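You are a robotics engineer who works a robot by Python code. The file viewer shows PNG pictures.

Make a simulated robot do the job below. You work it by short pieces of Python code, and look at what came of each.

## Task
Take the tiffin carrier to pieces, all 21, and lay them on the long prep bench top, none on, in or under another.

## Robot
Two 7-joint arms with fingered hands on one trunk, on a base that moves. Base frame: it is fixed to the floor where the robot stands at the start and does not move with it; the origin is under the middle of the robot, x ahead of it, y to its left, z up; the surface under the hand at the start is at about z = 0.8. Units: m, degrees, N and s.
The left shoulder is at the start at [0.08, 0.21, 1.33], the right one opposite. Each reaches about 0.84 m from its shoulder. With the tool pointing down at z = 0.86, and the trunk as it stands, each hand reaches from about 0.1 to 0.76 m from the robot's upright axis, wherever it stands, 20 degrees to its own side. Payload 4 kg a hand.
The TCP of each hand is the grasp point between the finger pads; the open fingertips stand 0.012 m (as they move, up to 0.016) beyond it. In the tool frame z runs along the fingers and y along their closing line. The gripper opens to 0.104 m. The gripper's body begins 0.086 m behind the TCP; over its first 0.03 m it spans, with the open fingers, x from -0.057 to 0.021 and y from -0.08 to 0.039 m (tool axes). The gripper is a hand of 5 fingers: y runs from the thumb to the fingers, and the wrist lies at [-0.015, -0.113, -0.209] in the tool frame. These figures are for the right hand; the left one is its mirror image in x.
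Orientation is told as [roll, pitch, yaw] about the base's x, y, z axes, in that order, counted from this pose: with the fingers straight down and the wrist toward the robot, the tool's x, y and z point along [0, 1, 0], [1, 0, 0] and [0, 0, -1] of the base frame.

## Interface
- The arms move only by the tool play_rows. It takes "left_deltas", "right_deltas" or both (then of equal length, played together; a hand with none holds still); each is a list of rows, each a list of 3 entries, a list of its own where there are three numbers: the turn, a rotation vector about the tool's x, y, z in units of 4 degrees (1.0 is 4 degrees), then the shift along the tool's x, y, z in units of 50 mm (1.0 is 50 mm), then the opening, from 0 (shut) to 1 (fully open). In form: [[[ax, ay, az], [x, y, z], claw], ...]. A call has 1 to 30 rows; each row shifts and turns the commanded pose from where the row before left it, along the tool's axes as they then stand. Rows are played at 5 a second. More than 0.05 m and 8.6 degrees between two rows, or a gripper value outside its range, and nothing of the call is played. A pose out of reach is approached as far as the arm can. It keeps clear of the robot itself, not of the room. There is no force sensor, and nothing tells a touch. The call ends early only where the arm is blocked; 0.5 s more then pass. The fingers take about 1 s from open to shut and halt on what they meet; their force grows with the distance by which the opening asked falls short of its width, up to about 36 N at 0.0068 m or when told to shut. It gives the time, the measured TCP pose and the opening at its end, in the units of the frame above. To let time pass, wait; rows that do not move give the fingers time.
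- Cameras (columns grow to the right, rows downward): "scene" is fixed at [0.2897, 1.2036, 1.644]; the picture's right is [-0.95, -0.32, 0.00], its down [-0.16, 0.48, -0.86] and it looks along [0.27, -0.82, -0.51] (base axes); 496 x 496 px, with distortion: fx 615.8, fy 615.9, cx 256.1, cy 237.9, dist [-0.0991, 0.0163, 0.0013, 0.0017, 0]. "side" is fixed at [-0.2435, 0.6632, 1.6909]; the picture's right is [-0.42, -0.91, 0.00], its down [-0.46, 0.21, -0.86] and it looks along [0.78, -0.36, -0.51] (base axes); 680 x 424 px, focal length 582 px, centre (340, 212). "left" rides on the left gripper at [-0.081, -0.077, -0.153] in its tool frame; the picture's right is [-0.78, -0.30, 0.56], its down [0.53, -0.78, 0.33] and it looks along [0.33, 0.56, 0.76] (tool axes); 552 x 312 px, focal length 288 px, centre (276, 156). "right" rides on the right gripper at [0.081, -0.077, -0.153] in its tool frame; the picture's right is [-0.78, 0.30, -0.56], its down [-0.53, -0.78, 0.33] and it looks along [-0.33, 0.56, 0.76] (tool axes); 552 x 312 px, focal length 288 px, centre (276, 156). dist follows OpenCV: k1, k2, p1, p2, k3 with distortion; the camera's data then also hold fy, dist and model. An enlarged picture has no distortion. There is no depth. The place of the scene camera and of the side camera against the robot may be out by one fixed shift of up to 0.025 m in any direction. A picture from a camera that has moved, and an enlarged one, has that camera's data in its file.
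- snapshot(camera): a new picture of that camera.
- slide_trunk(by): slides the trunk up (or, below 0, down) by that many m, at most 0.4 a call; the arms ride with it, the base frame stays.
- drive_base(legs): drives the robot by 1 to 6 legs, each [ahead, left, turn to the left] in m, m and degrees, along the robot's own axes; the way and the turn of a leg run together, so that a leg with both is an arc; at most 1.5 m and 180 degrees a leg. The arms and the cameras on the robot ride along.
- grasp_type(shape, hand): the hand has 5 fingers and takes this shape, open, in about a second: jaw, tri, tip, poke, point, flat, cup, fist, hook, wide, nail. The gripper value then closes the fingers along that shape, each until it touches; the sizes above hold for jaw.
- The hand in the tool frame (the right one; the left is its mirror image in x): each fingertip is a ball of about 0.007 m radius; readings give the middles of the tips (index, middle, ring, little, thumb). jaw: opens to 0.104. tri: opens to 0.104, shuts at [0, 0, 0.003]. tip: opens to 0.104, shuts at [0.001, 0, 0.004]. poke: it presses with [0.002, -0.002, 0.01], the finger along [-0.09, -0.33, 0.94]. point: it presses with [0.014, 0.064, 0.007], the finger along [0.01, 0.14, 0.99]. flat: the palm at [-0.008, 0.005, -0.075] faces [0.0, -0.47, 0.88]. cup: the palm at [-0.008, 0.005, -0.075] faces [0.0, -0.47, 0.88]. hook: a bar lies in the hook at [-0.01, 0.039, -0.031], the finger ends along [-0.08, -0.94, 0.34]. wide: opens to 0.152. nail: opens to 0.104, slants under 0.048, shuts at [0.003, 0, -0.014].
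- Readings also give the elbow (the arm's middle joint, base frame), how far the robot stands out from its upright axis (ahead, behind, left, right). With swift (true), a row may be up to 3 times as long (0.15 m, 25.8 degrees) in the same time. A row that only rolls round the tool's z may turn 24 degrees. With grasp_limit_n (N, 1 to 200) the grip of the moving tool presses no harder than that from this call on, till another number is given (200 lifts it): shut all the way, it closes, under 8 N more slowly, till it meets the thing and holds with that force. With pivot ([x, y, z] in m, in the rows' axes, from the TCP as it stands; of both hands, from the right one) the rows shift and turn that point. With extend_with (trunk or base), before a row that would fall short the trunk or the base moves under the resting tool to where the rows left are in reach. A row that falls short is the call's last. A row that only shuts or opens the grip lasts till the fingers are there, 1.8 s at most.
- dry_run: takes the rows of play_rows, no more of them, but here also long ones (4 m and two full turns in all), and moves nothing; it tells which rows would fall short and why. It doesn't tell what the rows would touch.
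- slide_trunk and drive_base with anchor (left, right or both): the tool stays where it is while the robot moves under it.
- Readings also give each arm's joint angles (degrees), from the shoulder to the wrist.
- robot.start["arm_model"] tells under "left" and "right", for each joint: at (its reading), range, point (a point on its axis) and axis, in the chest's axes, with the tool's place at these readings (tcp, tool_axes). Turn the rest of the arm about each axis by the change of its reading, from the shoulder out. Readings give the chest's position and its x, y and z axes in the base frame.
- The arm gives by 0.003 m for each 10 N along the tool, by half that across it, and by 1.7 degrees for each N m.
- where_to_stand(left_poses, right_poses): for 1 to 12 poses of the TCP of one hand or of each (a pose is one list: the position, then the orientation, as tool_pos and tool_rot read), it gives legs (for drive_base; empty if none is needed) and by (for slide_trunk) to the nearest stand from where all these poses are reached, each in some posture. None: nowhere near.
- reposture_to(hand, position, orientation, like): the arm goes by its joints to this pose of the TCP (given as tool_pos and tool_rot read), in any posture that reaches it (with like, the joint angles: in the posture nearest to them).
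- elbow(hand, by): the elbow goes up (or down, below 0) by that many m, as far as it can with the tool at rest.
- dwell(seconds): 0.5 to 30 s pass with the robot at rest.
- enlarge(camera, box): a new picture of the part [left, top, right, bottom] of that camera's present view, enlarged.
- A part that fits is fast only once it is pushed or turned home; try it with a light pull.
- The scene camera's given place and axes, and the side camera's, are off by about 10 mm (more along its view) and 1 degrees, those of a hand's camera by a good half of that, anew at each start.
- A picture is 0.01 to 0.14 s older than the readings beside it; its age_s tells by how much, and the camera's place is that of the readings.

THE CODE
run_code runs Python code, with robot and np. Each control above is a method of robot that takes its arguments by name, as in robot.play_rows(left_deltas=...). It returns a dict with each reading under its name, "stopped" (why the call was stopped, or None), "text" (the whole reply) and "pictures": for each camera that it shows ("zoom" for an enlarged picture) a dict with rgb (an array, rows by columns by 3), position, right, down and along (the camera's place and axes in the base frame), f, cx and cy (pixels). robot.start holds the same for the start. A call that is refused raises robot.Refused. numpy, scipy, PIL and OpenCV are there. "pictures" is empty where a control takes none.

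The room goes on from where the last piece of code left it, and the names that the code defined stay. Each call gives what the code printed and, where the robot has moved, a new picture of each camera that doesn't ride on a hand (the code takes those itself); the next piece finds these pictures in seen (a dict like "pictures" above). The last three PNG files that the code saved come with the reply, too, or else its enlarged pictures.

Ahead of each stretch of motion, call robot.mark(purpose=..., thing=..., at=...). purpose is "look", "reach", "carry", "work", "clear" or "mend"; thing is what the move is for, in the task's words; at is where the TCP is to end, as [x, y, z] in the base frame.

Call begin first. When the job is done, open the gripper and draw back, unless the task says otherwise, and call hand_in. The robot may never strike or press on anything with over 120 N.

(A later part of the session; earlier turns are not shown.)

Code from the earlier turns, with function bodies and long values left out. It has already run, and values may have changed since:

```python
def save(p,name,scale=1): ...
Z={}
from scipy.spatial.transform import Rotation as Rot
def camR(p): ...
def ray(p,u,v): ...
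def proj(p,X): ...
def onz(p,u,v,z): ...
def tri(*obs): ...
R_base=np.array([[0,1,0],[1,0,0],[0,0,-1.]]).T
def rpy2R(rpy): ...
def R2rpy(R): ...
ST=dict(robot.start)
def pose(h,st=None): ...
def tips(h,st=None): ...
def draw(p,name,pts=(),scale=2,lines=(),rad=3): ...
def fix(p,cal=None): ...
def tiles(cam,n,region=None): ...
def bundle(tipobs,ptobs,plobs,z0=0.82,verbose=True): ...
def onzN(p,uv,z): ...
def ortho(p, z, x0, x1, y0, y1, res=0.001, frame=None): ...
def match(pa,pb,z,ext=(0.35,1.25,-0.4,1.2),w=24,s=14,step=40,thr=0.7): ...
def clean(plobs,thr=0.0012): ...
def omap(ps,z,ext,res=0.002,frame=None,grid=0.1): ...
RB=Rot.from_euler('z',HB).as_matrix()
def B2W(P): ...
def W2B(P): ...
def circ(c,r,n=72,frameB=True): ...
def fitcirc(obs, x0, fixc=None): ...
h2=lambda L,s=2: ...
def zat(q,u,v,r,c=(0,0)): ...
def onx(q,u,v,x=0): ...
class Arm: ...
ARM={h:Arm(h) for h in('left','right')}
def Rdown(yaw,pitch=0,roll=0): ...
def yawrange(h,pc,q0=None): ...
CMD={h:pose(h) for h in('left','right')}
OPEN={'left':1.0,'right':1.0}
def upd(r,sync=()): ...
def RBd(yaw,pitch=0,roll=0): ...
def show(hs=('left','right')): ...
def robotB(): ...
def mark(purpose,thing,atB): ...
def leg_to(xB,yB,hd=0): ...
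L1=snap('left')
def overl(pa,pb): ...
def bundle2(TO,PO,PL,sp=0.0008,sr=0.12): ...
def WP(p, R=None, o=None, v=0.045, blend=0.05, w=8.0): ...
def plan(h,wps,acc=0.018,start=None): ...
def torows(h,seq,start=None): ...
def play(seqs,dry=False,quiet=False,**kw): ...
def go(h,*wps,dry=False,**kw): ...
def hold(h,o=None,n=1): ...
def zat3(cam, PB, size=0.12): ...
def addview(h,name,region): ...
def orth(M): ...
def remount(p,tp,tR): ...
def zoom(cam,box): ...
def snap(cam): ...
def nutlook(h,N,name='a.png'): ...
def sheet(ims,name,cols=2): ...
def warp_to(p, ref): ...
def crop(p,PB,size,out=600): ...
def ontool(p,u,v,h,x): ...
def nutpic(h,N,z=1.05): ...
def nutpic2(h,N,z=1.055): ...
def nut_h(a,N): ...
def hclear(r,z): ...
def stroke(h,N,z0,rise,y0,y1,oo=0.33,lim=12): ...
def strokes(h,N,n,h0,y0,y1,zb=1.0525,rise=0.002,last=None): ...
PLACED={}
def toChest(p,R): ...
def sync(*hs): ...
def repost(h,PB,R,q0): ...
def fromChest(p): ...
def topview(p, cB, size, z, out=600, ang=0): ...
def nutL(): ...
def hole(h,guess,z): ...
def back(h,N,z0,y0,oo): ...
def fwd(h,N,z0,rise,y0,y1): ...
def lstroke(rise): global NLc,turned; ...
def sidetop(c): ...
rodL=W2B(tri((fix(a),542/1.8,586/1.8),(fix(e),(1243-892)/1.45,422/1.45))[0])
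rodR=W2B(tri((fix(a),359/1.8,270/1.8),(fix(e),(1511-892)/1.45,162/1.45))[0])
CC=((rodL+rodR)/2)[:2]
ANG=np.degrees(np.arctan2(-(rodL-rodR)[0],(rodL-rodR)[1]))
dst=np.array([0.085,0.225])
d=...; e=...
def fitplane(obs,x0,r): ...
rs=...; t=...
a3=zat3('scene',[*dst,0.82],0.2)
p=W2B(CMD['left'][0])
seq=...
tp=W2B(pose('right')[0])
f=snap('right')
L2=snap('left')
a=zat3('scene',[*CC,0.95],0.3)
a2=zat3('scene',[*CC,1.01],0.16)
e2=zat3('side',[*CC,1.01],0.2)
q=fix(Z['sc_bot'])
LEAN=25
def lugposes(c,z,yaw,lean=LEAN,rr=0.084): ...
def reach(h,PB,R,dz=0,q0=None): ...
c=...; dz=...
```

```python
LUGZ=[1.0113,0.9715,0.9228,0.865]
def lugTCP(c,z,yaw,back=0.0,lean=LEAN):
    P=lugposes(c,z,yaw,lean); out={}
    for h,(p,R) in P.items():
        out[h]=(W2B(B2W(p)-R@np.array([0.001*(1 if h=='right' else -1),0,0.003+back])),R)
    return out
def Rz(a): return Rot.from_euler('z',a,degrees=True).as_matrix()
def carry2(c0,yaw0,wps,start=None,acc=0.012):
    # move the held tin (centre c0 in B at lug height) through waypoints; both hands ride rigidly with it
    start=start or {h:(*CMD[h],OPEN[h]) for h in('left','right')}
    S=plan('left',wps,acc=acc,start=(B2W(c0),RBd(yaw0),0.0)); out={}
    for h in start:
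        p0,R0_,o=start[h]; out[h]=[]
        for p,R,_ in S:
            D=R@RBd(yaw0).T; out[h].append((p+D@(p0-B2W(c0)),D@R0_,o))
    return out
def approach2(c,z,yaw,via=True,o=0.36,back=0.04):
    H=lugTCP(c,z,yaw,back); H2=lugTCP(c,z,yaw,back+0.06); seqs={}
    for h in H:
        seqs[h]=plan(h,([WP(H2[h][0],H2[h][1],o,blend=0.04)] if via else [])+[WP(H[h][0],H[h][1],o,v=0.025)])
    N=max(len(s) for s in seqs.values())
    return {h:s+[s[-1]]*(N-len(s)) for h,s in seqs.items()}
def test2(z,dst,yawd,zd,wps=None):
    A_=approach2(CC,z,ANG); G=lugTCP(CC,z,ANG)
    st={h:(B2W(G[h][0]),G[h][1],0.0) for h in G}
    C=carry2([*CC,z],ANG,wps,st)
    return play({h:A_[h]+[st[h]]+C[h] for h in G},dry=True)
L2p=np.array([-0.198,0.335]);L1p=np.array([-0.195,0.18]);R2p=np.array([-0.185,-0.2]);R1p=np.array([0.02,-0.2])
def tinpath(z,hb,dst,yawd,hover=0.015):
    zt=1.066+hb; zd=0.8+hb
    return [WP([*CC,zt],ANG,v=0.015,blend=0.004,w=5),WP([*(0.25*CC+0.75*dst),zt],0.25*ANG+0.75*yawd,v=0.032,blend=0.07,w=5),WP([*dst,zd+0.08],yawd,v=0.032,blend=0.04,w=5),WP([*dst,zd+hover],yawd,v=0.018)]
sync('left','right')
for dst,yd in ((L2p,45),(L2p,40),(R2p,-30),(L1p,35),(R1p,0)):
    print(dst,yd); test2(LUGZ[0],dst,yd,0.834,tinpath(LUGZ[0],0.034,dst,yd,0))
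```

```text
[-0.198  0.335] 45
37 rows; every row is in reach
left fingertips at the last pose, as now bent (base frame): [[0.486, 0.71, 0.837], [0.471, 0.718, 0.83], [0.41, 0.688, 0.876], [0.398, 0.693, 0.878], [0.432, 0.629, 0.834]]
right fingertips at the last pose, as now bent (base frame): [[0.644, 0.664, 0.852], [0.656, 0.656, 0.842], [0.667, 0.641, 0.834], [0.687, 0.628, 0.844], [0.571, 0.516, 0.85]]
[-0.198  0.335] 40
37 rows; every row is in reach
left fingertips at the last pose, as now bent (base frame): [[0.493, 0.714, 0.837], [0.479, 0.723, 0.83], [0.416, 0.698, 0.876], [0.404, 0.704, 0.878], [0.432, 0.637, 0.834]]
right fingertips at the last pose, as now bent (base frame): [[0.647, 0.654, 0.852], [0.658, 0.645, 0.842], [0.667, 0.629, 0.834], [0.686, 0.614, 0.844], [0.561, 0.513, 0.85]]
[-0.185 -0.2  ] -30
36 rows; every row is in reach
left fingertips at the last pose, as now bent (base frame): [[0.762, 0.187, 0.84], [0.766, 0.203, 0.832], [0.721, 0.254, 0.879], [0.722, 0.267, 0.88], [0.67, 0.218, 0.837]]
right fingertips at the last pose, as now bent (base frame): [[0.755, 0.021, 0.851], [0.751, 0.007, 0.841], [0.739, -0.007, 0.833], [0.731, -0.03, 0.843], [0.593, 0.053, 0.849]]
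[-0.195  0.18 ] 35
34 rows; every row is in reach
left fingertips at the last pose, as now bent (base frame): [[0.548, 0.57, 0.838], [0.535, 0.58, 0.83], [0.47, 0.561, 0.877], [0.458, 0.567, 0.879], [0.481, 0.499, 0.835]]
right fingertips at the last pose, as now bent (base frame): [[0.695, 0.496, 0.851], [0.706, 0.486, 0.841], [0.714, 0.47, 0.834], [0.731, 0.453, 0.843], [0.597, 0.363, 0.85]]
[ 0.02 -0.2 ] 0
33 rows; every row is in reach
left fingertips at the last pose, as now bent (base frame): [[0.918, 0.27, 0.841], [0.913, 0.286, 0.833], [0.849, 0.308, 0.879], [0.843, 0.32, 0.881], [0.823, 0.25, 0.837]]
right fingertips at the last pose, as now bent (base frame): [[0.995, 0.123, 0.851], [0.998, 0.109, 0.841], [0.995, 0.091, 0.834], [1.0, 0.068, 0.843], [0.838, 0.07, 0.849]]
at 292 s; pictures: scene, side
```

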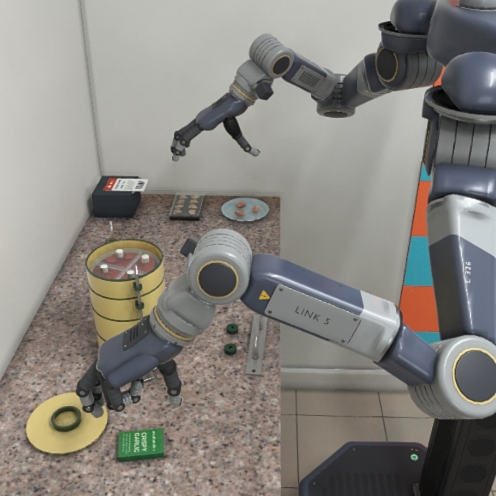

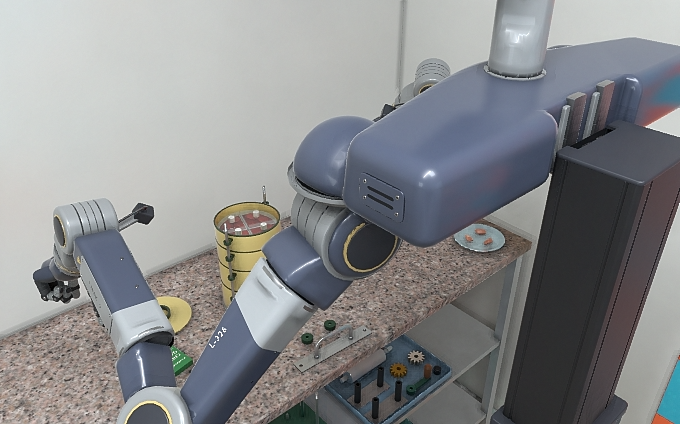

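```python
def spheres(h,o):
    w=0.104*o/2
    S=[(0.001,w+0.007,0.004,.007),(0.002,w+0.015,-0.010,.008),(0.003,max(0.027,w+0.016),-0.022,.008),(0.004,max(0.032,w+0.016),-0.034,.009),(0.008,0.031,-0.055,.009),(0.012,0.030,-0.075,.011),
    (0,-w-0.007,0.002,.008),(0,-w-0.014,-0.008,.008),(0,-w-0.020,-0.018,.010),(0,-0.038,-0.035,.01),(0,-0.035,-0.05,.012),(0,-0.032,-0.08,.018),
    (-0.009,0.025,-0.036,.009),(-0.009,0,-0.04,.009),(-0.027,0.025,-0.038,.009),(-0.026,-0.003,-0.04,.009),(-0.043,0.02,-0.046,.009),(-0.04,-0.005,-0.048,.009),(-0.046,0.022,-0.062,.009)]
    S+=[(x,0.028,-0.082,.013) for x in(-0.045,-0.027,-0.008)]+[(x,y,z,.02) for x in(-0.04,-0.015,0.004) for y,z in((-0.005,-0.105),(-0.035,-0.125))]
    S+=[(-0.015,-0.07,-0.153,.04),(-0.015,-0.092,-0.18,.04),(-0.015,-0.113,-0.209,.05),(0.087,-0.086,-0.165,.026),(0.045,-0.08,-0.16,.015)]
    S=np.array(S)
    if h=='left': S[:,0]*=-1
    return S
OBS={'rodL':(rodL[0],rodL[1],0.003,1.058),'rodR':(rodR[0],rodR[1],0.003,1.058),'stack':(CC[0],CC[1],0.069,1.021),'lid':(0.083,0.224,0.07,0.822),
'garlic':(-0.057,0.268,0.05,0.815),'soup':(-0.178,0.474,0.054,0.815),'plate':(-0.193,-0.567,0.07,0.825),'tray':(0.0,-0.56,0.09,0.83),'box':(0.17,-0.55,0.1,0.9),
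'nutR':(-0.192,-0.045,0.013,0.816),'nutL':(-0.191,0.02,0.013,0.816)}
for i,y in enumerate((-0.045,-0.02,0.0,0.02,0.04)): OBS['bar%d'%i]=(-0.243,y-0.005,0.014,0.85)
def clear(h,seq,skip=(),verbose=True):
    worst={}
    prev=(*CMD[h],OPEN[h])
    for k,(p,R,o) in enumerate(seq):
        for t in (0.5,1):
            pp=prev[0]+(p-prev[0])*t if k else p
            S=spheres(h,max(o,0.12)); X=W2B(pp+S[:,:3]@R.T)
            for n,(x,y,r,zt) in list(OBS.items())+[('table',(0,0,5,0.8))]:
                if n in skip: continue
                dr=np.hypot(X[:,0]-x,X[:,1]-y)-r; dz=X[:,2]-zt
                dd=np.where((dr>0)&(dz>0),np.hypot(dr,dz),np.maximum(dr,dz))-S[:,3]; i=np.argmin(dd)
                if n not in worst or dd[i]<worst[n][0]: worst[n]=(round(float(dd[i]),4),k,int(i))
        prev=(p,R,o)
    w={n:v for n,v in worst.items() if v[0]<0.015}
    if verbose: print(h,'near:',w)
    return min([v[0] for v in worst.values()])
def safe(seqs,skip=(),tol=0.002):
    ok=min(clear(h,s,skip) for h,s in seqs.items())>tol
    N=max(len(s) for s in seqs.values()); S={h:list(s)+[s[-1]]*(N-len(s)) for h,s in seqs.items()}; k=max(1,int(np.ceil(N/30)))
    t=robot.dry_run(**{h+'_deltas':torows(h,s[::-1][::k][::-1]) for h,s in S.items()})['text']
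    if 'every row is in reach' not in t: print(t.split('\n')[0]); ok=False
    return ok
mark('reach','top tin of the tiffin carrier',[*rodR[:2],LUGZ[0]])
for h in('right','left'): upd(robot.grasp_type(shape='tip',hand=h),(h,)); OPEN[h]=1.0
A_=approach2(CC,LUGZ[0],ANG)
def luglook(z,c=None,yaw=None):
    c=CC if c is None else c; yaw=ANG if yaw is None else yaw
    P=lugposes(c,z,yaw); ims=[]; pics={}
    for h in('left','right'):
        d=zat3(h,P[h][0]+[0,0,0.005],0.12); pics[h]=d; ims.append(draw(fix(d),None,list(tips(h)[[0,4]]),1.7,[circ(P[h][0]+[0,0,0.003],0.008)]))
    return pics,ims
if safe(A_):
    play(A_); pics,ims=luglook(LUGZ[0]); sheet(ims,'a.png')
```

```text
left near: {}
right near: {}
10 rows, t 296.7
left B [-0.0493  0.1164  1.0537] rpy [-25.4   0.1  28. ] w 0.0349 err mm [-1.7  0.3  3.9] deg [-0.4 -0.1  0. ] q [39.3, 40.7, -67.4, 103.4, 14.2, -79.9, 75.3]
right B [ 0.0492 -0.0655  1.05  ] rpy [25.3  0.  27.7] w 0.0376 err mm [0.2 0.6 0.2] deg [ 0.3  0.1 -0.2] q [21.3, 64.1, -57.0, 50.9, 78.0, -62.0, -5.6]
at 297 s; pictures: scene, side, a.png
```

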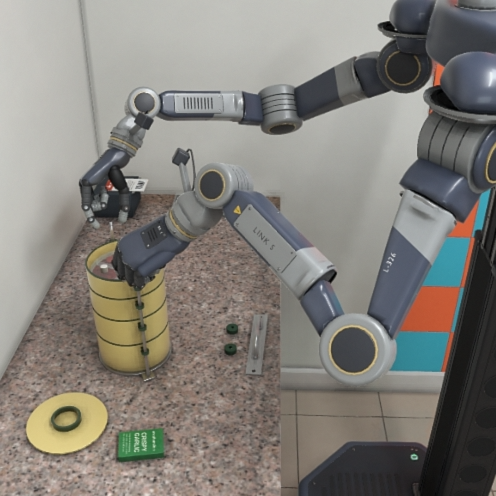

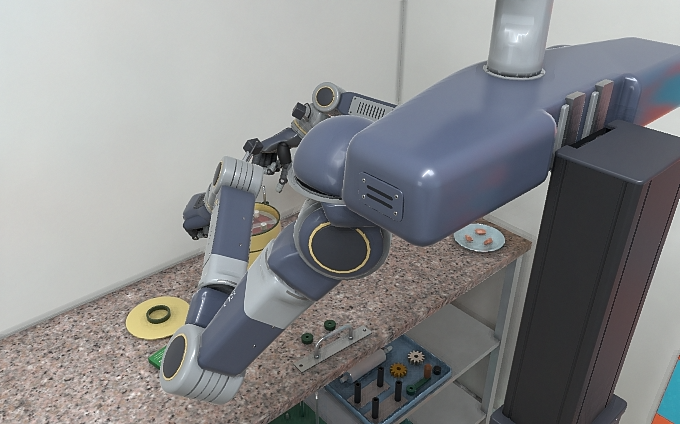

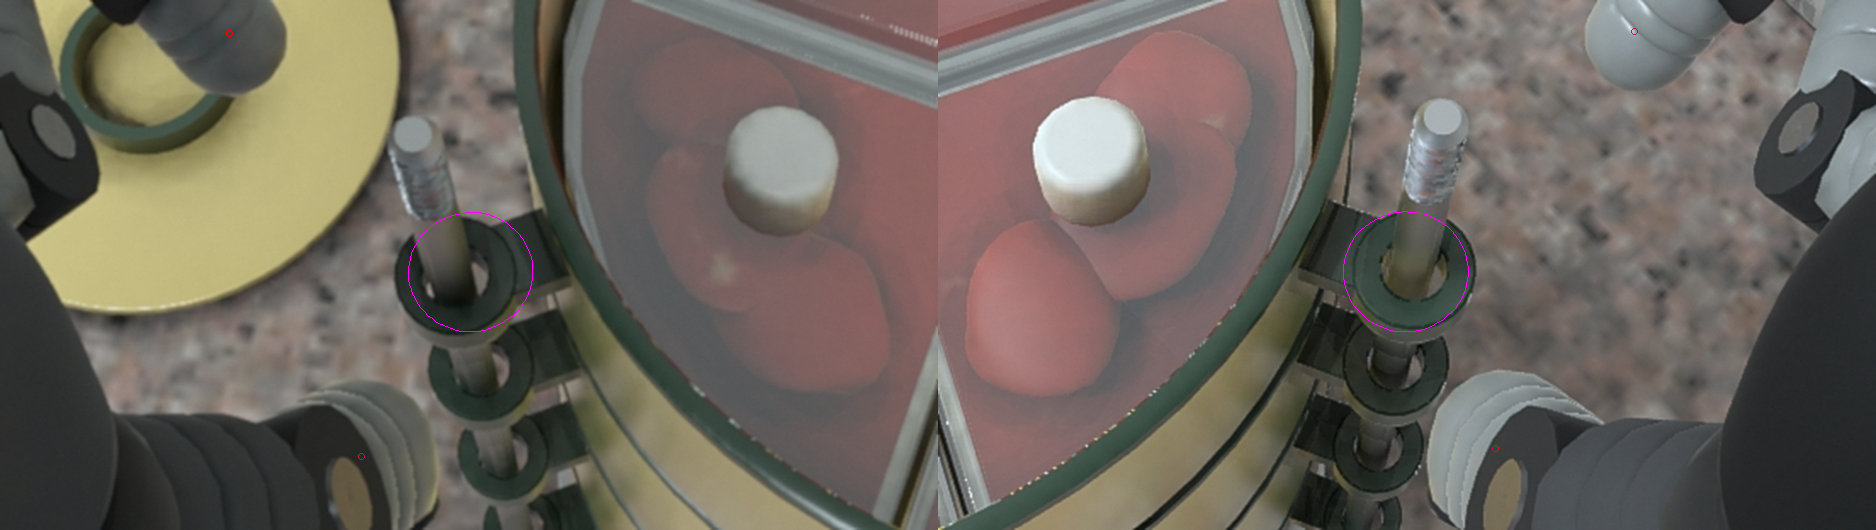

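```python
def lugin(pics,px,z,o=0.33,lim=12):
    G=lugTCP(CC,z,ANG); P=lugposes(CC,z,ANG); seqs={}; sync('left','right')
    for h in G:
        m=W2B(onz(fix(pics[h]),px[h][0]/1.7,px[h][1]/1.7,z+0.003)); off=m-P[h][0]; off[2]=-0.0003; print(h,'offset mm',np.round(off*1000,1))
        s=plan(h,[WP(G[h][0]+0.85*off,G[h][1],o,v=0.014)]); seqs[h]=s
    play(seqs)
    return {h:W2B(CMD[h][0]) for h in G}
tg=lugin(pics,{'left':(455,275),'right':(1416-938,268)},LUGZ[0])
pics,ims=luglook(LUGZ[0]); sheet(ims,'a.png')
for h in('left','right'): print(W2B(tips(h)[[0,4]]))
```

```text
left offset mm [-0.8  1.9 -0.3]
right offset mm [ 1.2 -0.6 -0.3]
4 rows, t 298.0
left B [-0.0394  0.102   1.012 ] rpy [-24.9  -0.2  27.9] w 0.0342 err mm [ 0.9 -0.7 -1.3] deg [ 0.2 -0.1  0. ] q [37.7, 37.9, -70.5, 97.7, 9.7, -73.7, 77.4]
right B [ 0.0401 -0.053   1.012 ] rpy [24.8  0.1 28.4] w 0.033 err mm [-1.9 -1.3 -1.3] deg [-0.2 -0.   0.4] q [19.9, 60.5, -57.8, 50.0, 76.3, -58.6, -7.2]
[[-0.0161  0.1123  1.0089]
 [-0.0619  0.0886  1.009 ]]
[[ 0.0607 -0.0402  1.0084]
 [ 0.0185 -0.0635  1.0093]]
at 298 s; pictures: scene, side, a.png
```

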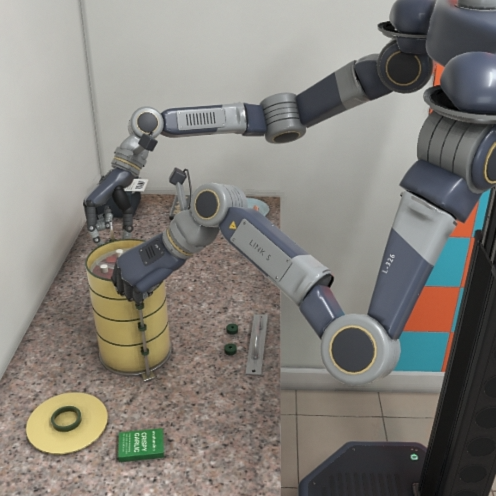

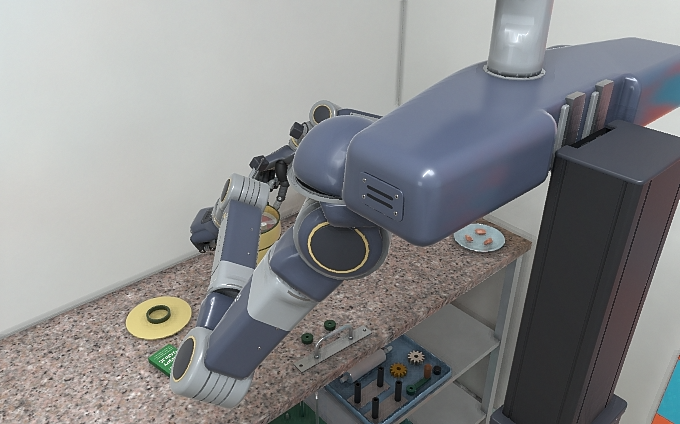

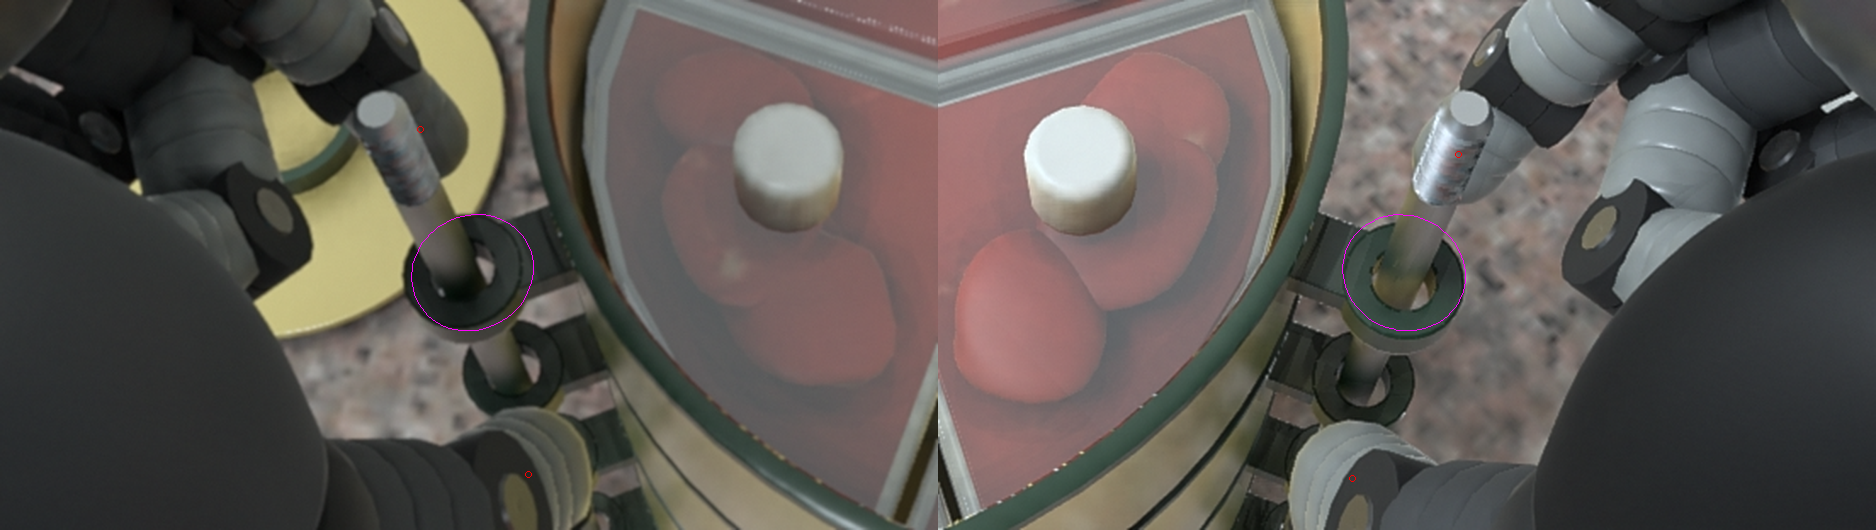

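```python
eyv=np.array([-np.sin(np.radians(ANG)),np.cos(np.radians(ANG)),0])
nud={'left':np.array([0,0,0.0014]),'right':np.array([0,0,0.0015])+0.0012*eyv}
seqs={h:[(CMD[h][0]+RB@nud[h],CMD[h][1],0.24),(CMD[h][0]+RB@nud[h],CMD[h][1],0.0)] for h in nud}
play(seqs,grasp_limit_n=12)
for h in('left','right'): print(W2B(tips(h)[[0,4]]))
mark('carry','top tin of the tiffin carrier',[-0.139,0.276,0.836])
play(carry2([*CC,LUGZ[0]],ANG,[WP([*CC,LUGZ[0]+0.022],ANG,v=0.006)]))
for h in('left','right'): print(W2B(tips(h)[[0,4]]))
pics,ims=luglook(LUGZ[0]+0.022); a=zat3('scene',[*CC,0.95],0.33); sheet(ims+[draw(fix(a),None,[],1.6)],'a.png')
```

```text
2 rows, t 299.8
left B [-0.0406  0.1016  1.015 ] rpy [-25.   -0.1  28.1] w 0.0113 err mm [-0.2 -1.1  0.3] deg [ 0.  -0.1  0.1] q [37.7, 38.0, -70.4, 98.0, 9.8, -74.1, 77.3]
right B [ 0.0408 -0.0529  1.0135] rpy [24.7  0.2 28.4] w 0.0084 err mm [-0.7 -2.3 -1.3] deg [-0.4  0.   0.4] q [20.0, 60.5, -57.8, 50.4, 76.2, -58.7, -6.8]
[[-0.0285  0.1053  1.012 ]
 [-0.0521  0.0954  1.0112]]
[[ 0.0503 -0.0448  1.0109]
 [ 0.0286 -0.058   1.0107]]
4 rows, t 301.1
left B [-0.039   0.1004  1.0354] rpy [-24.8  -0.1  28. ] w 0.0113 err mm [ 1.4 -2.3 -1.3] deg [0.2 0.  0. ] q [36.3, 40.4, -68.1, 99.8, 12.0, -77.6, 77.1]
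right B [ 0.0413 -0.0545  1.0338] rpy [24.7  0.4 28.4] w 0.0082 err mm [-0.1 -3.9 -3. ] deg [-0.5  0.2  0.4] q [21.1, 62.8, -59.2, 52.5, 77.1, -60.2, -4.2]
[[-0.0273  0.1038  1.0322]
 [-0.0488  0.0928  1.0327]]
[[ 0.0484 -0.0466  1.0307]
 [ 0.0307 -0.0581  1.0318]]
at 301 s; pictures: scene, side, a.png
```

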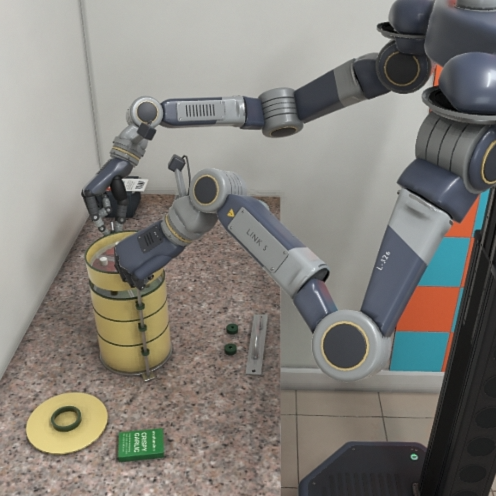

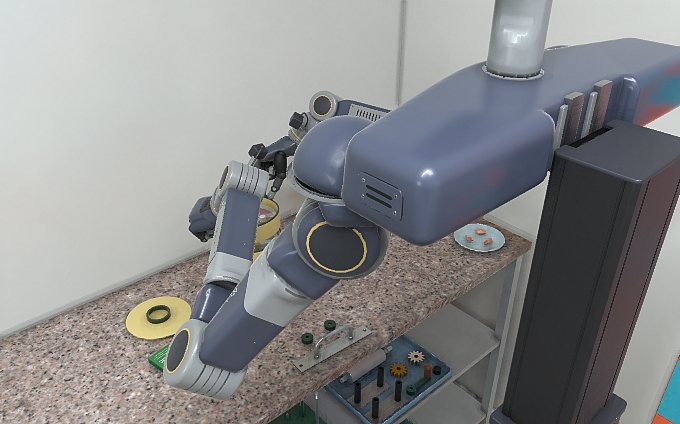

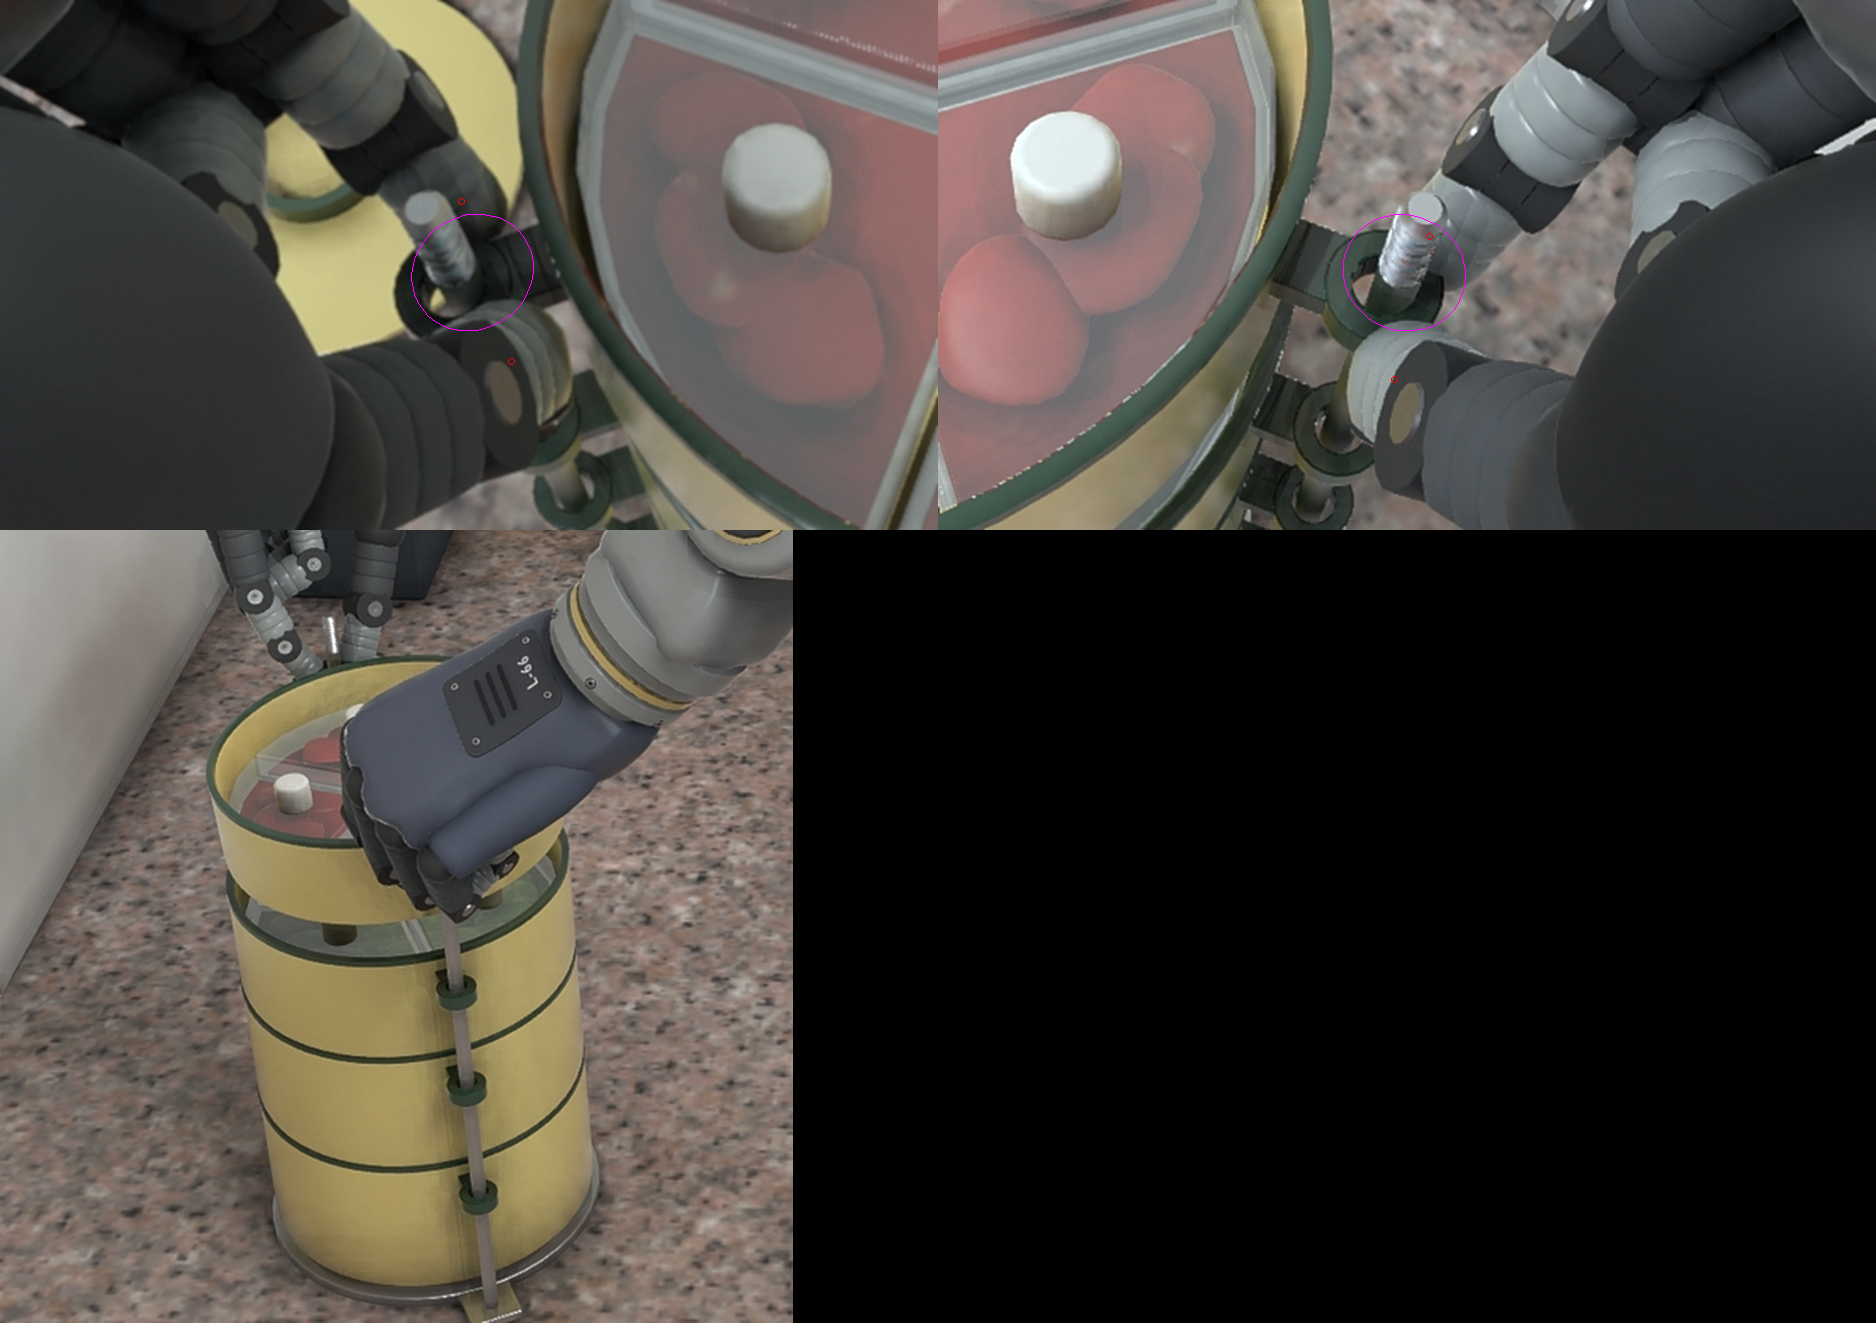

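```python
print(ST['robot x, y, heading'],ST['chest position'],ST['chest axes'])
mark('mend','top tin of the tiffin carrier',[*rodR[:2],LUGZ[0]+0.003])
C=carry2([*CC,LUGZ[0]],ANG,[WP([*CC,LUGZ[0]-0.0205],ANG,v=0.006)])
play({h:C[h]+[(C[h][-1][0],C[h][-1][1],0.28)] for h in C})
pics,ims=luglook(LUGZ[0]); sheet(ims,'a.png')
for h in('left','right'): print(W2B(tips(h)[[0,4]]).mean(0))
print(ST['robot x, y, heading'],ST['chest position'],ST['chest axes'])
```

```text
[0.2337, 0.1957, 16.9] [0.2437, 0.1958, 1.3297] [[0.958, 0.2868, -0.0042], [-0.2868, 0.958, 0.0007], [0.0042, 0.0006, 1.0]]
5 rows, t 303.4
left B [-0.0399  0.1036  1.0154] rpy [-24.8  -0.1  28. ] w 0.0304 err mm [ 0.5  0.9 -0.8] deg [0.2 0.  0. ] q [37.5, 37.6, -69.5, 98.2, 9.7, -74.4, 76.6]
right B [ 0.0409 -0.0518  1.0168] rpy [24.8  0.2 28.4] w 0.0291 err mm [-0.6 -1.3  0.5] deg [-0.3  0.1  0.4] q [20.3, 61.2, -58.9, 50.5, 77.2, -58.5, -6.5]
[-0.0394  0.1016  1.0116]
[ 0.0395 -0.0512  1.0136]
[0.2337, 0.1958, 16.9] [0.2425, 0.1956, 1.3303] [[0.9579, 0.287, -0.003], [-0.287, 0.9579, -0.0001], [0.0029, 0.001, 1.0]]
at 303 s; pictures: scene, side, a.png
```

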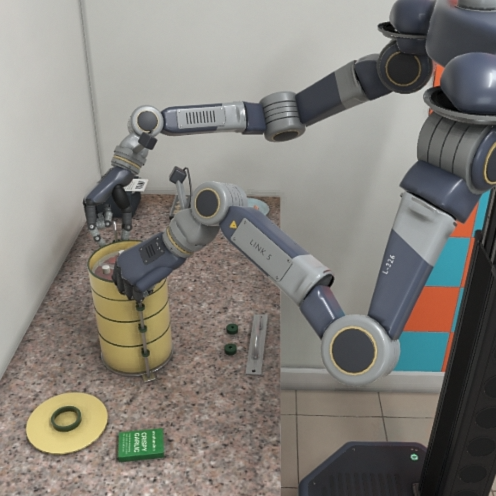

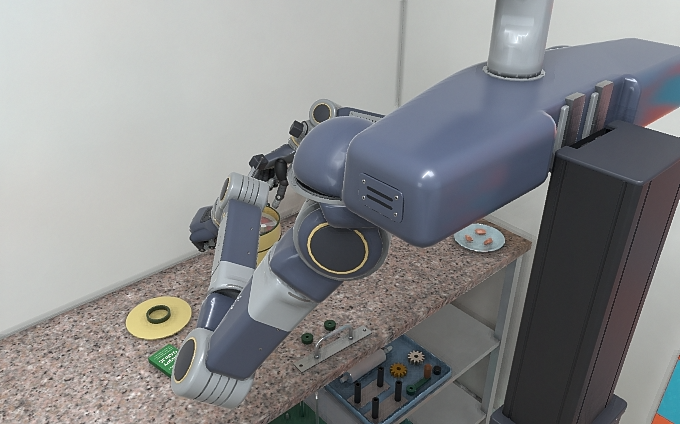

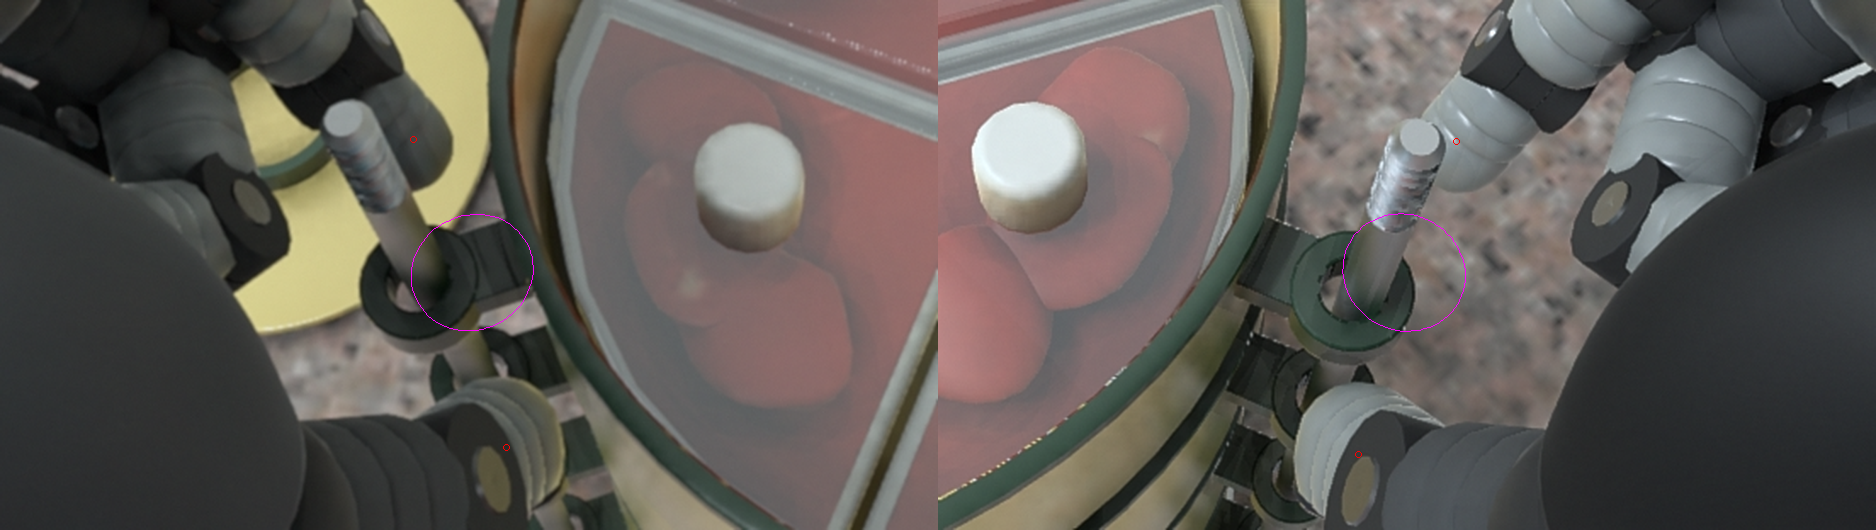

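```python
a=zat3('scene',[*CC,0.92],0.33); a2=zat3('scene',[0.04,-0.05,1.04],0.1)
lL=W2B(onz(fix(pics['left']),418/1.7,283/1.7,1.0143)); lR=W2B(onz(fix(pics['right']),(1352-938)/1.7,290/1.7,1.0143))
tL=W2B(onz(fix(pics['left']),345/1.7,118/1.7,1.0578)); tR=W2B(onz(fix(pics['right']),(1420-938)/1.7,138/1.7,1.0578))
print('lugs',lL,lR,np.linalg.norm(lL-lR),'rod tops',tL,tR,np.linalg.norm(tL-tR))
cc=((tL+tR)/2)[:2]
sheet([draw(fix(a),None,[B2W([*tL[:2],0.8035])],2.0,[circ([*cc,z],0.0685) for z in(1.021,0.981,0.8745)]),draw(fix(a2),None,[B2W(tR)],1.6)],'a.png')
```

```text
lugs [-0.0411  0.106   1.0143] [ 0.0331 -0.0467  1.0143] 0.16968940928091217 rod tops [-0.0402  0.1046  1.0578] [ 0.0338 -0.0479  1.0578] 0.16951554561305027
at 303 s; pictures: a.png
```

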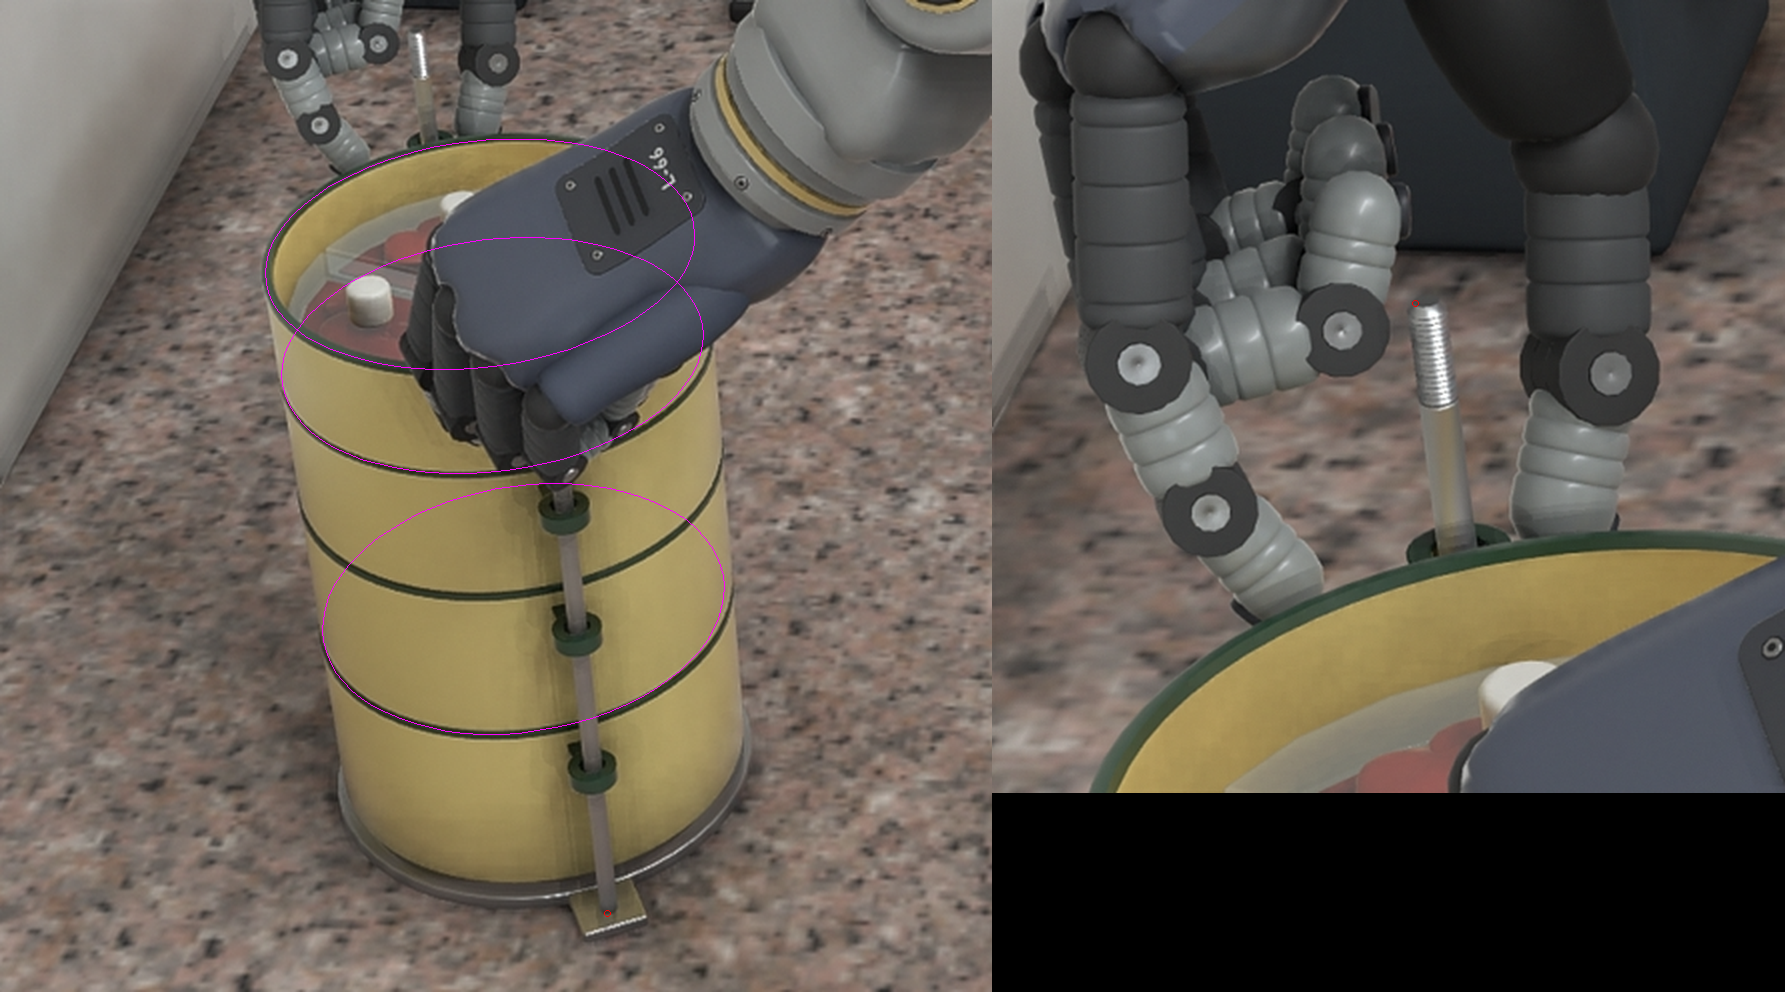

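```python
rodL=tL.copy(); rodR=tR.copy(); CC=cc+np.array([-0.0004,0.0002]); ANG=np.degrees(np.arctan2(-(tL-tR)[0],(tL-tR)[1])); print(CC,ANG)
def setobs():
    OBS['rodL']=(rodL[0],rodL[1],0.003,1.058);OBS['rodR']=(rodR[0],rodR[1],0.003,1.058);OBS['stack']=(CC[0],CC[1],0.069,OBS['stack'][3])
setobs()
def tcp_for(h,lug,yaw,inset=0.0055,lean=LEAN,back=0.0):
    s=1 if h=='left' else -1; ey=np.array([-np.sin(np.radians(yaw)),np.cos(np.radians(yaw)),0]); R=lugposes([0,0],0,yaw,lean)[h][1]
    return W2B(B2W(np.array(lug)-s*inset*ey)-R@np.array([-0.001*s,0,0.003+back])),R
LG={'left':np.r_[lL[:2],LUGZ[0]],'right':np.r_[lR[:2],LUGZ[0]+0.0005]}
sync('left','right')
seqs={}
for h in LG:
    p,R=tcp_for(h,LG[h],ANG); s=plan(h,[WP(p,R,0.25,v=0.005)]); seqs[h]=s
play(seqs)
def pincherr():
    ey=np.array([-np.sin(np.radians(ANG)),np.cos(np.radians(ANG)),0]); ex=np.array([ey[1],-ey[0],0])
    for h,s in(('left',1),('right',-1)):
        m=W2B(tips(h)[[0,4]]).mean(0)-LG[h]; print(h,'across %.1f outward %.1f up %.1f'%(m@ex*1000,s*m@ey*1000,m[2]*1000),'w',ST[h+'_grip_width'])
pincherr()
play({h:hold(h,0.0) for h in LG},grasp_limit_n=12); pincherr()
mark('carry','top tin of the tiffin carrier',[-0.139,0.276,0.836])
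play(carry2([*CC,LUGZ[0]],ANG,[WP([*CC,LUGZ[0]+0.022],ANG,v=0.006)])); pincherr()
pics,ims=luglook(LUGZ[0]+0.022); a=zat3('scene',[*CC,0.92],0.33); sheet(ims+[draw(fix(a),None,[B2W([*tL[:2],0.8035])],1.6)],'a.png')
```

```text
[-0.0036  0.0285] 25.867589077300785
3 rows, t 304.4
left B [-0.0392  0.1036  1.0133] rpy [-24.9   0.   26.3] w 0.0222 err mm [ 0.5  0.6 -0.3] deg [0.1 0.  0.5] q [38.5, 38.5, -70.5, 97.6, 11.7, -72.8, 75.3]
right B [ 0.0291 -0.0441  1.0124] rpy [24.9 -0.2 25.6] w 0.0261 err mm [-2.6 -0.4 -1.7] deg [-0.  -0.2 -0.2] q [22.2, 58.6, -60.6, 56.6, 72.9, -56.4, 0.5]
left across -0.5 outward -4.4 up -0.9 w 0.0222
right across -3.0 outward -5.4 up -2.5 w 0.0261
1 rows, t 305.9
left B [-0.0384  0.1     1.0133] rpy [-25.    0.   26.1] w 0.0084 err mm [ 1.3 -2.9 -0.3] deg [-0.  -0.   0.3] q [38.3, 38.4, -70.6, 97.5, 11.6, -72.7, 75.5]
right B [ 0.0303 -0.0437  1.0128] rpy [25.  -0.2 25.7] w 0.0059 err mm [-1.4  0.  -1.3] deg [ 0.1 -0.2 -0.1] q [22.1, 58.6, -60.6, 56.7, 72.9, -56.4, 0.5]
left across -1.5 outward -9.6 up -1.0 w 0.0084
right across -3.8 outward -6.1 up -1.9 w 0.0059
4 rows, t 307.1
left B [-0.0384  0.0999  1.0335] rpy [-24.8   0.1  26.2] w 0.0083 err mm [ 1.2 -3.  -2.1] deg [0.1 0.2 0.4] q [36.8, 40.6, -68.3, 99.1, 13.5, -76.2, 75.4]
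right B [ 0.0286 -0.0419  1.0345] rpy [25.1 -0.2 25.8] w 0.0053 err mm [-3.   1.8 -1.6] deg [ 0.2 -0.1 -0.1] q [22.4, 60.3, -59.9, 58.4, 72.7, -58.7, 2.6]
left across -1.4 outward -9.7 up 20.5 w 0.0083
right across -4.5 outward -8.4 up 19.8 w 0.0053
at 307 s; pictures: scene, side, a.png
```

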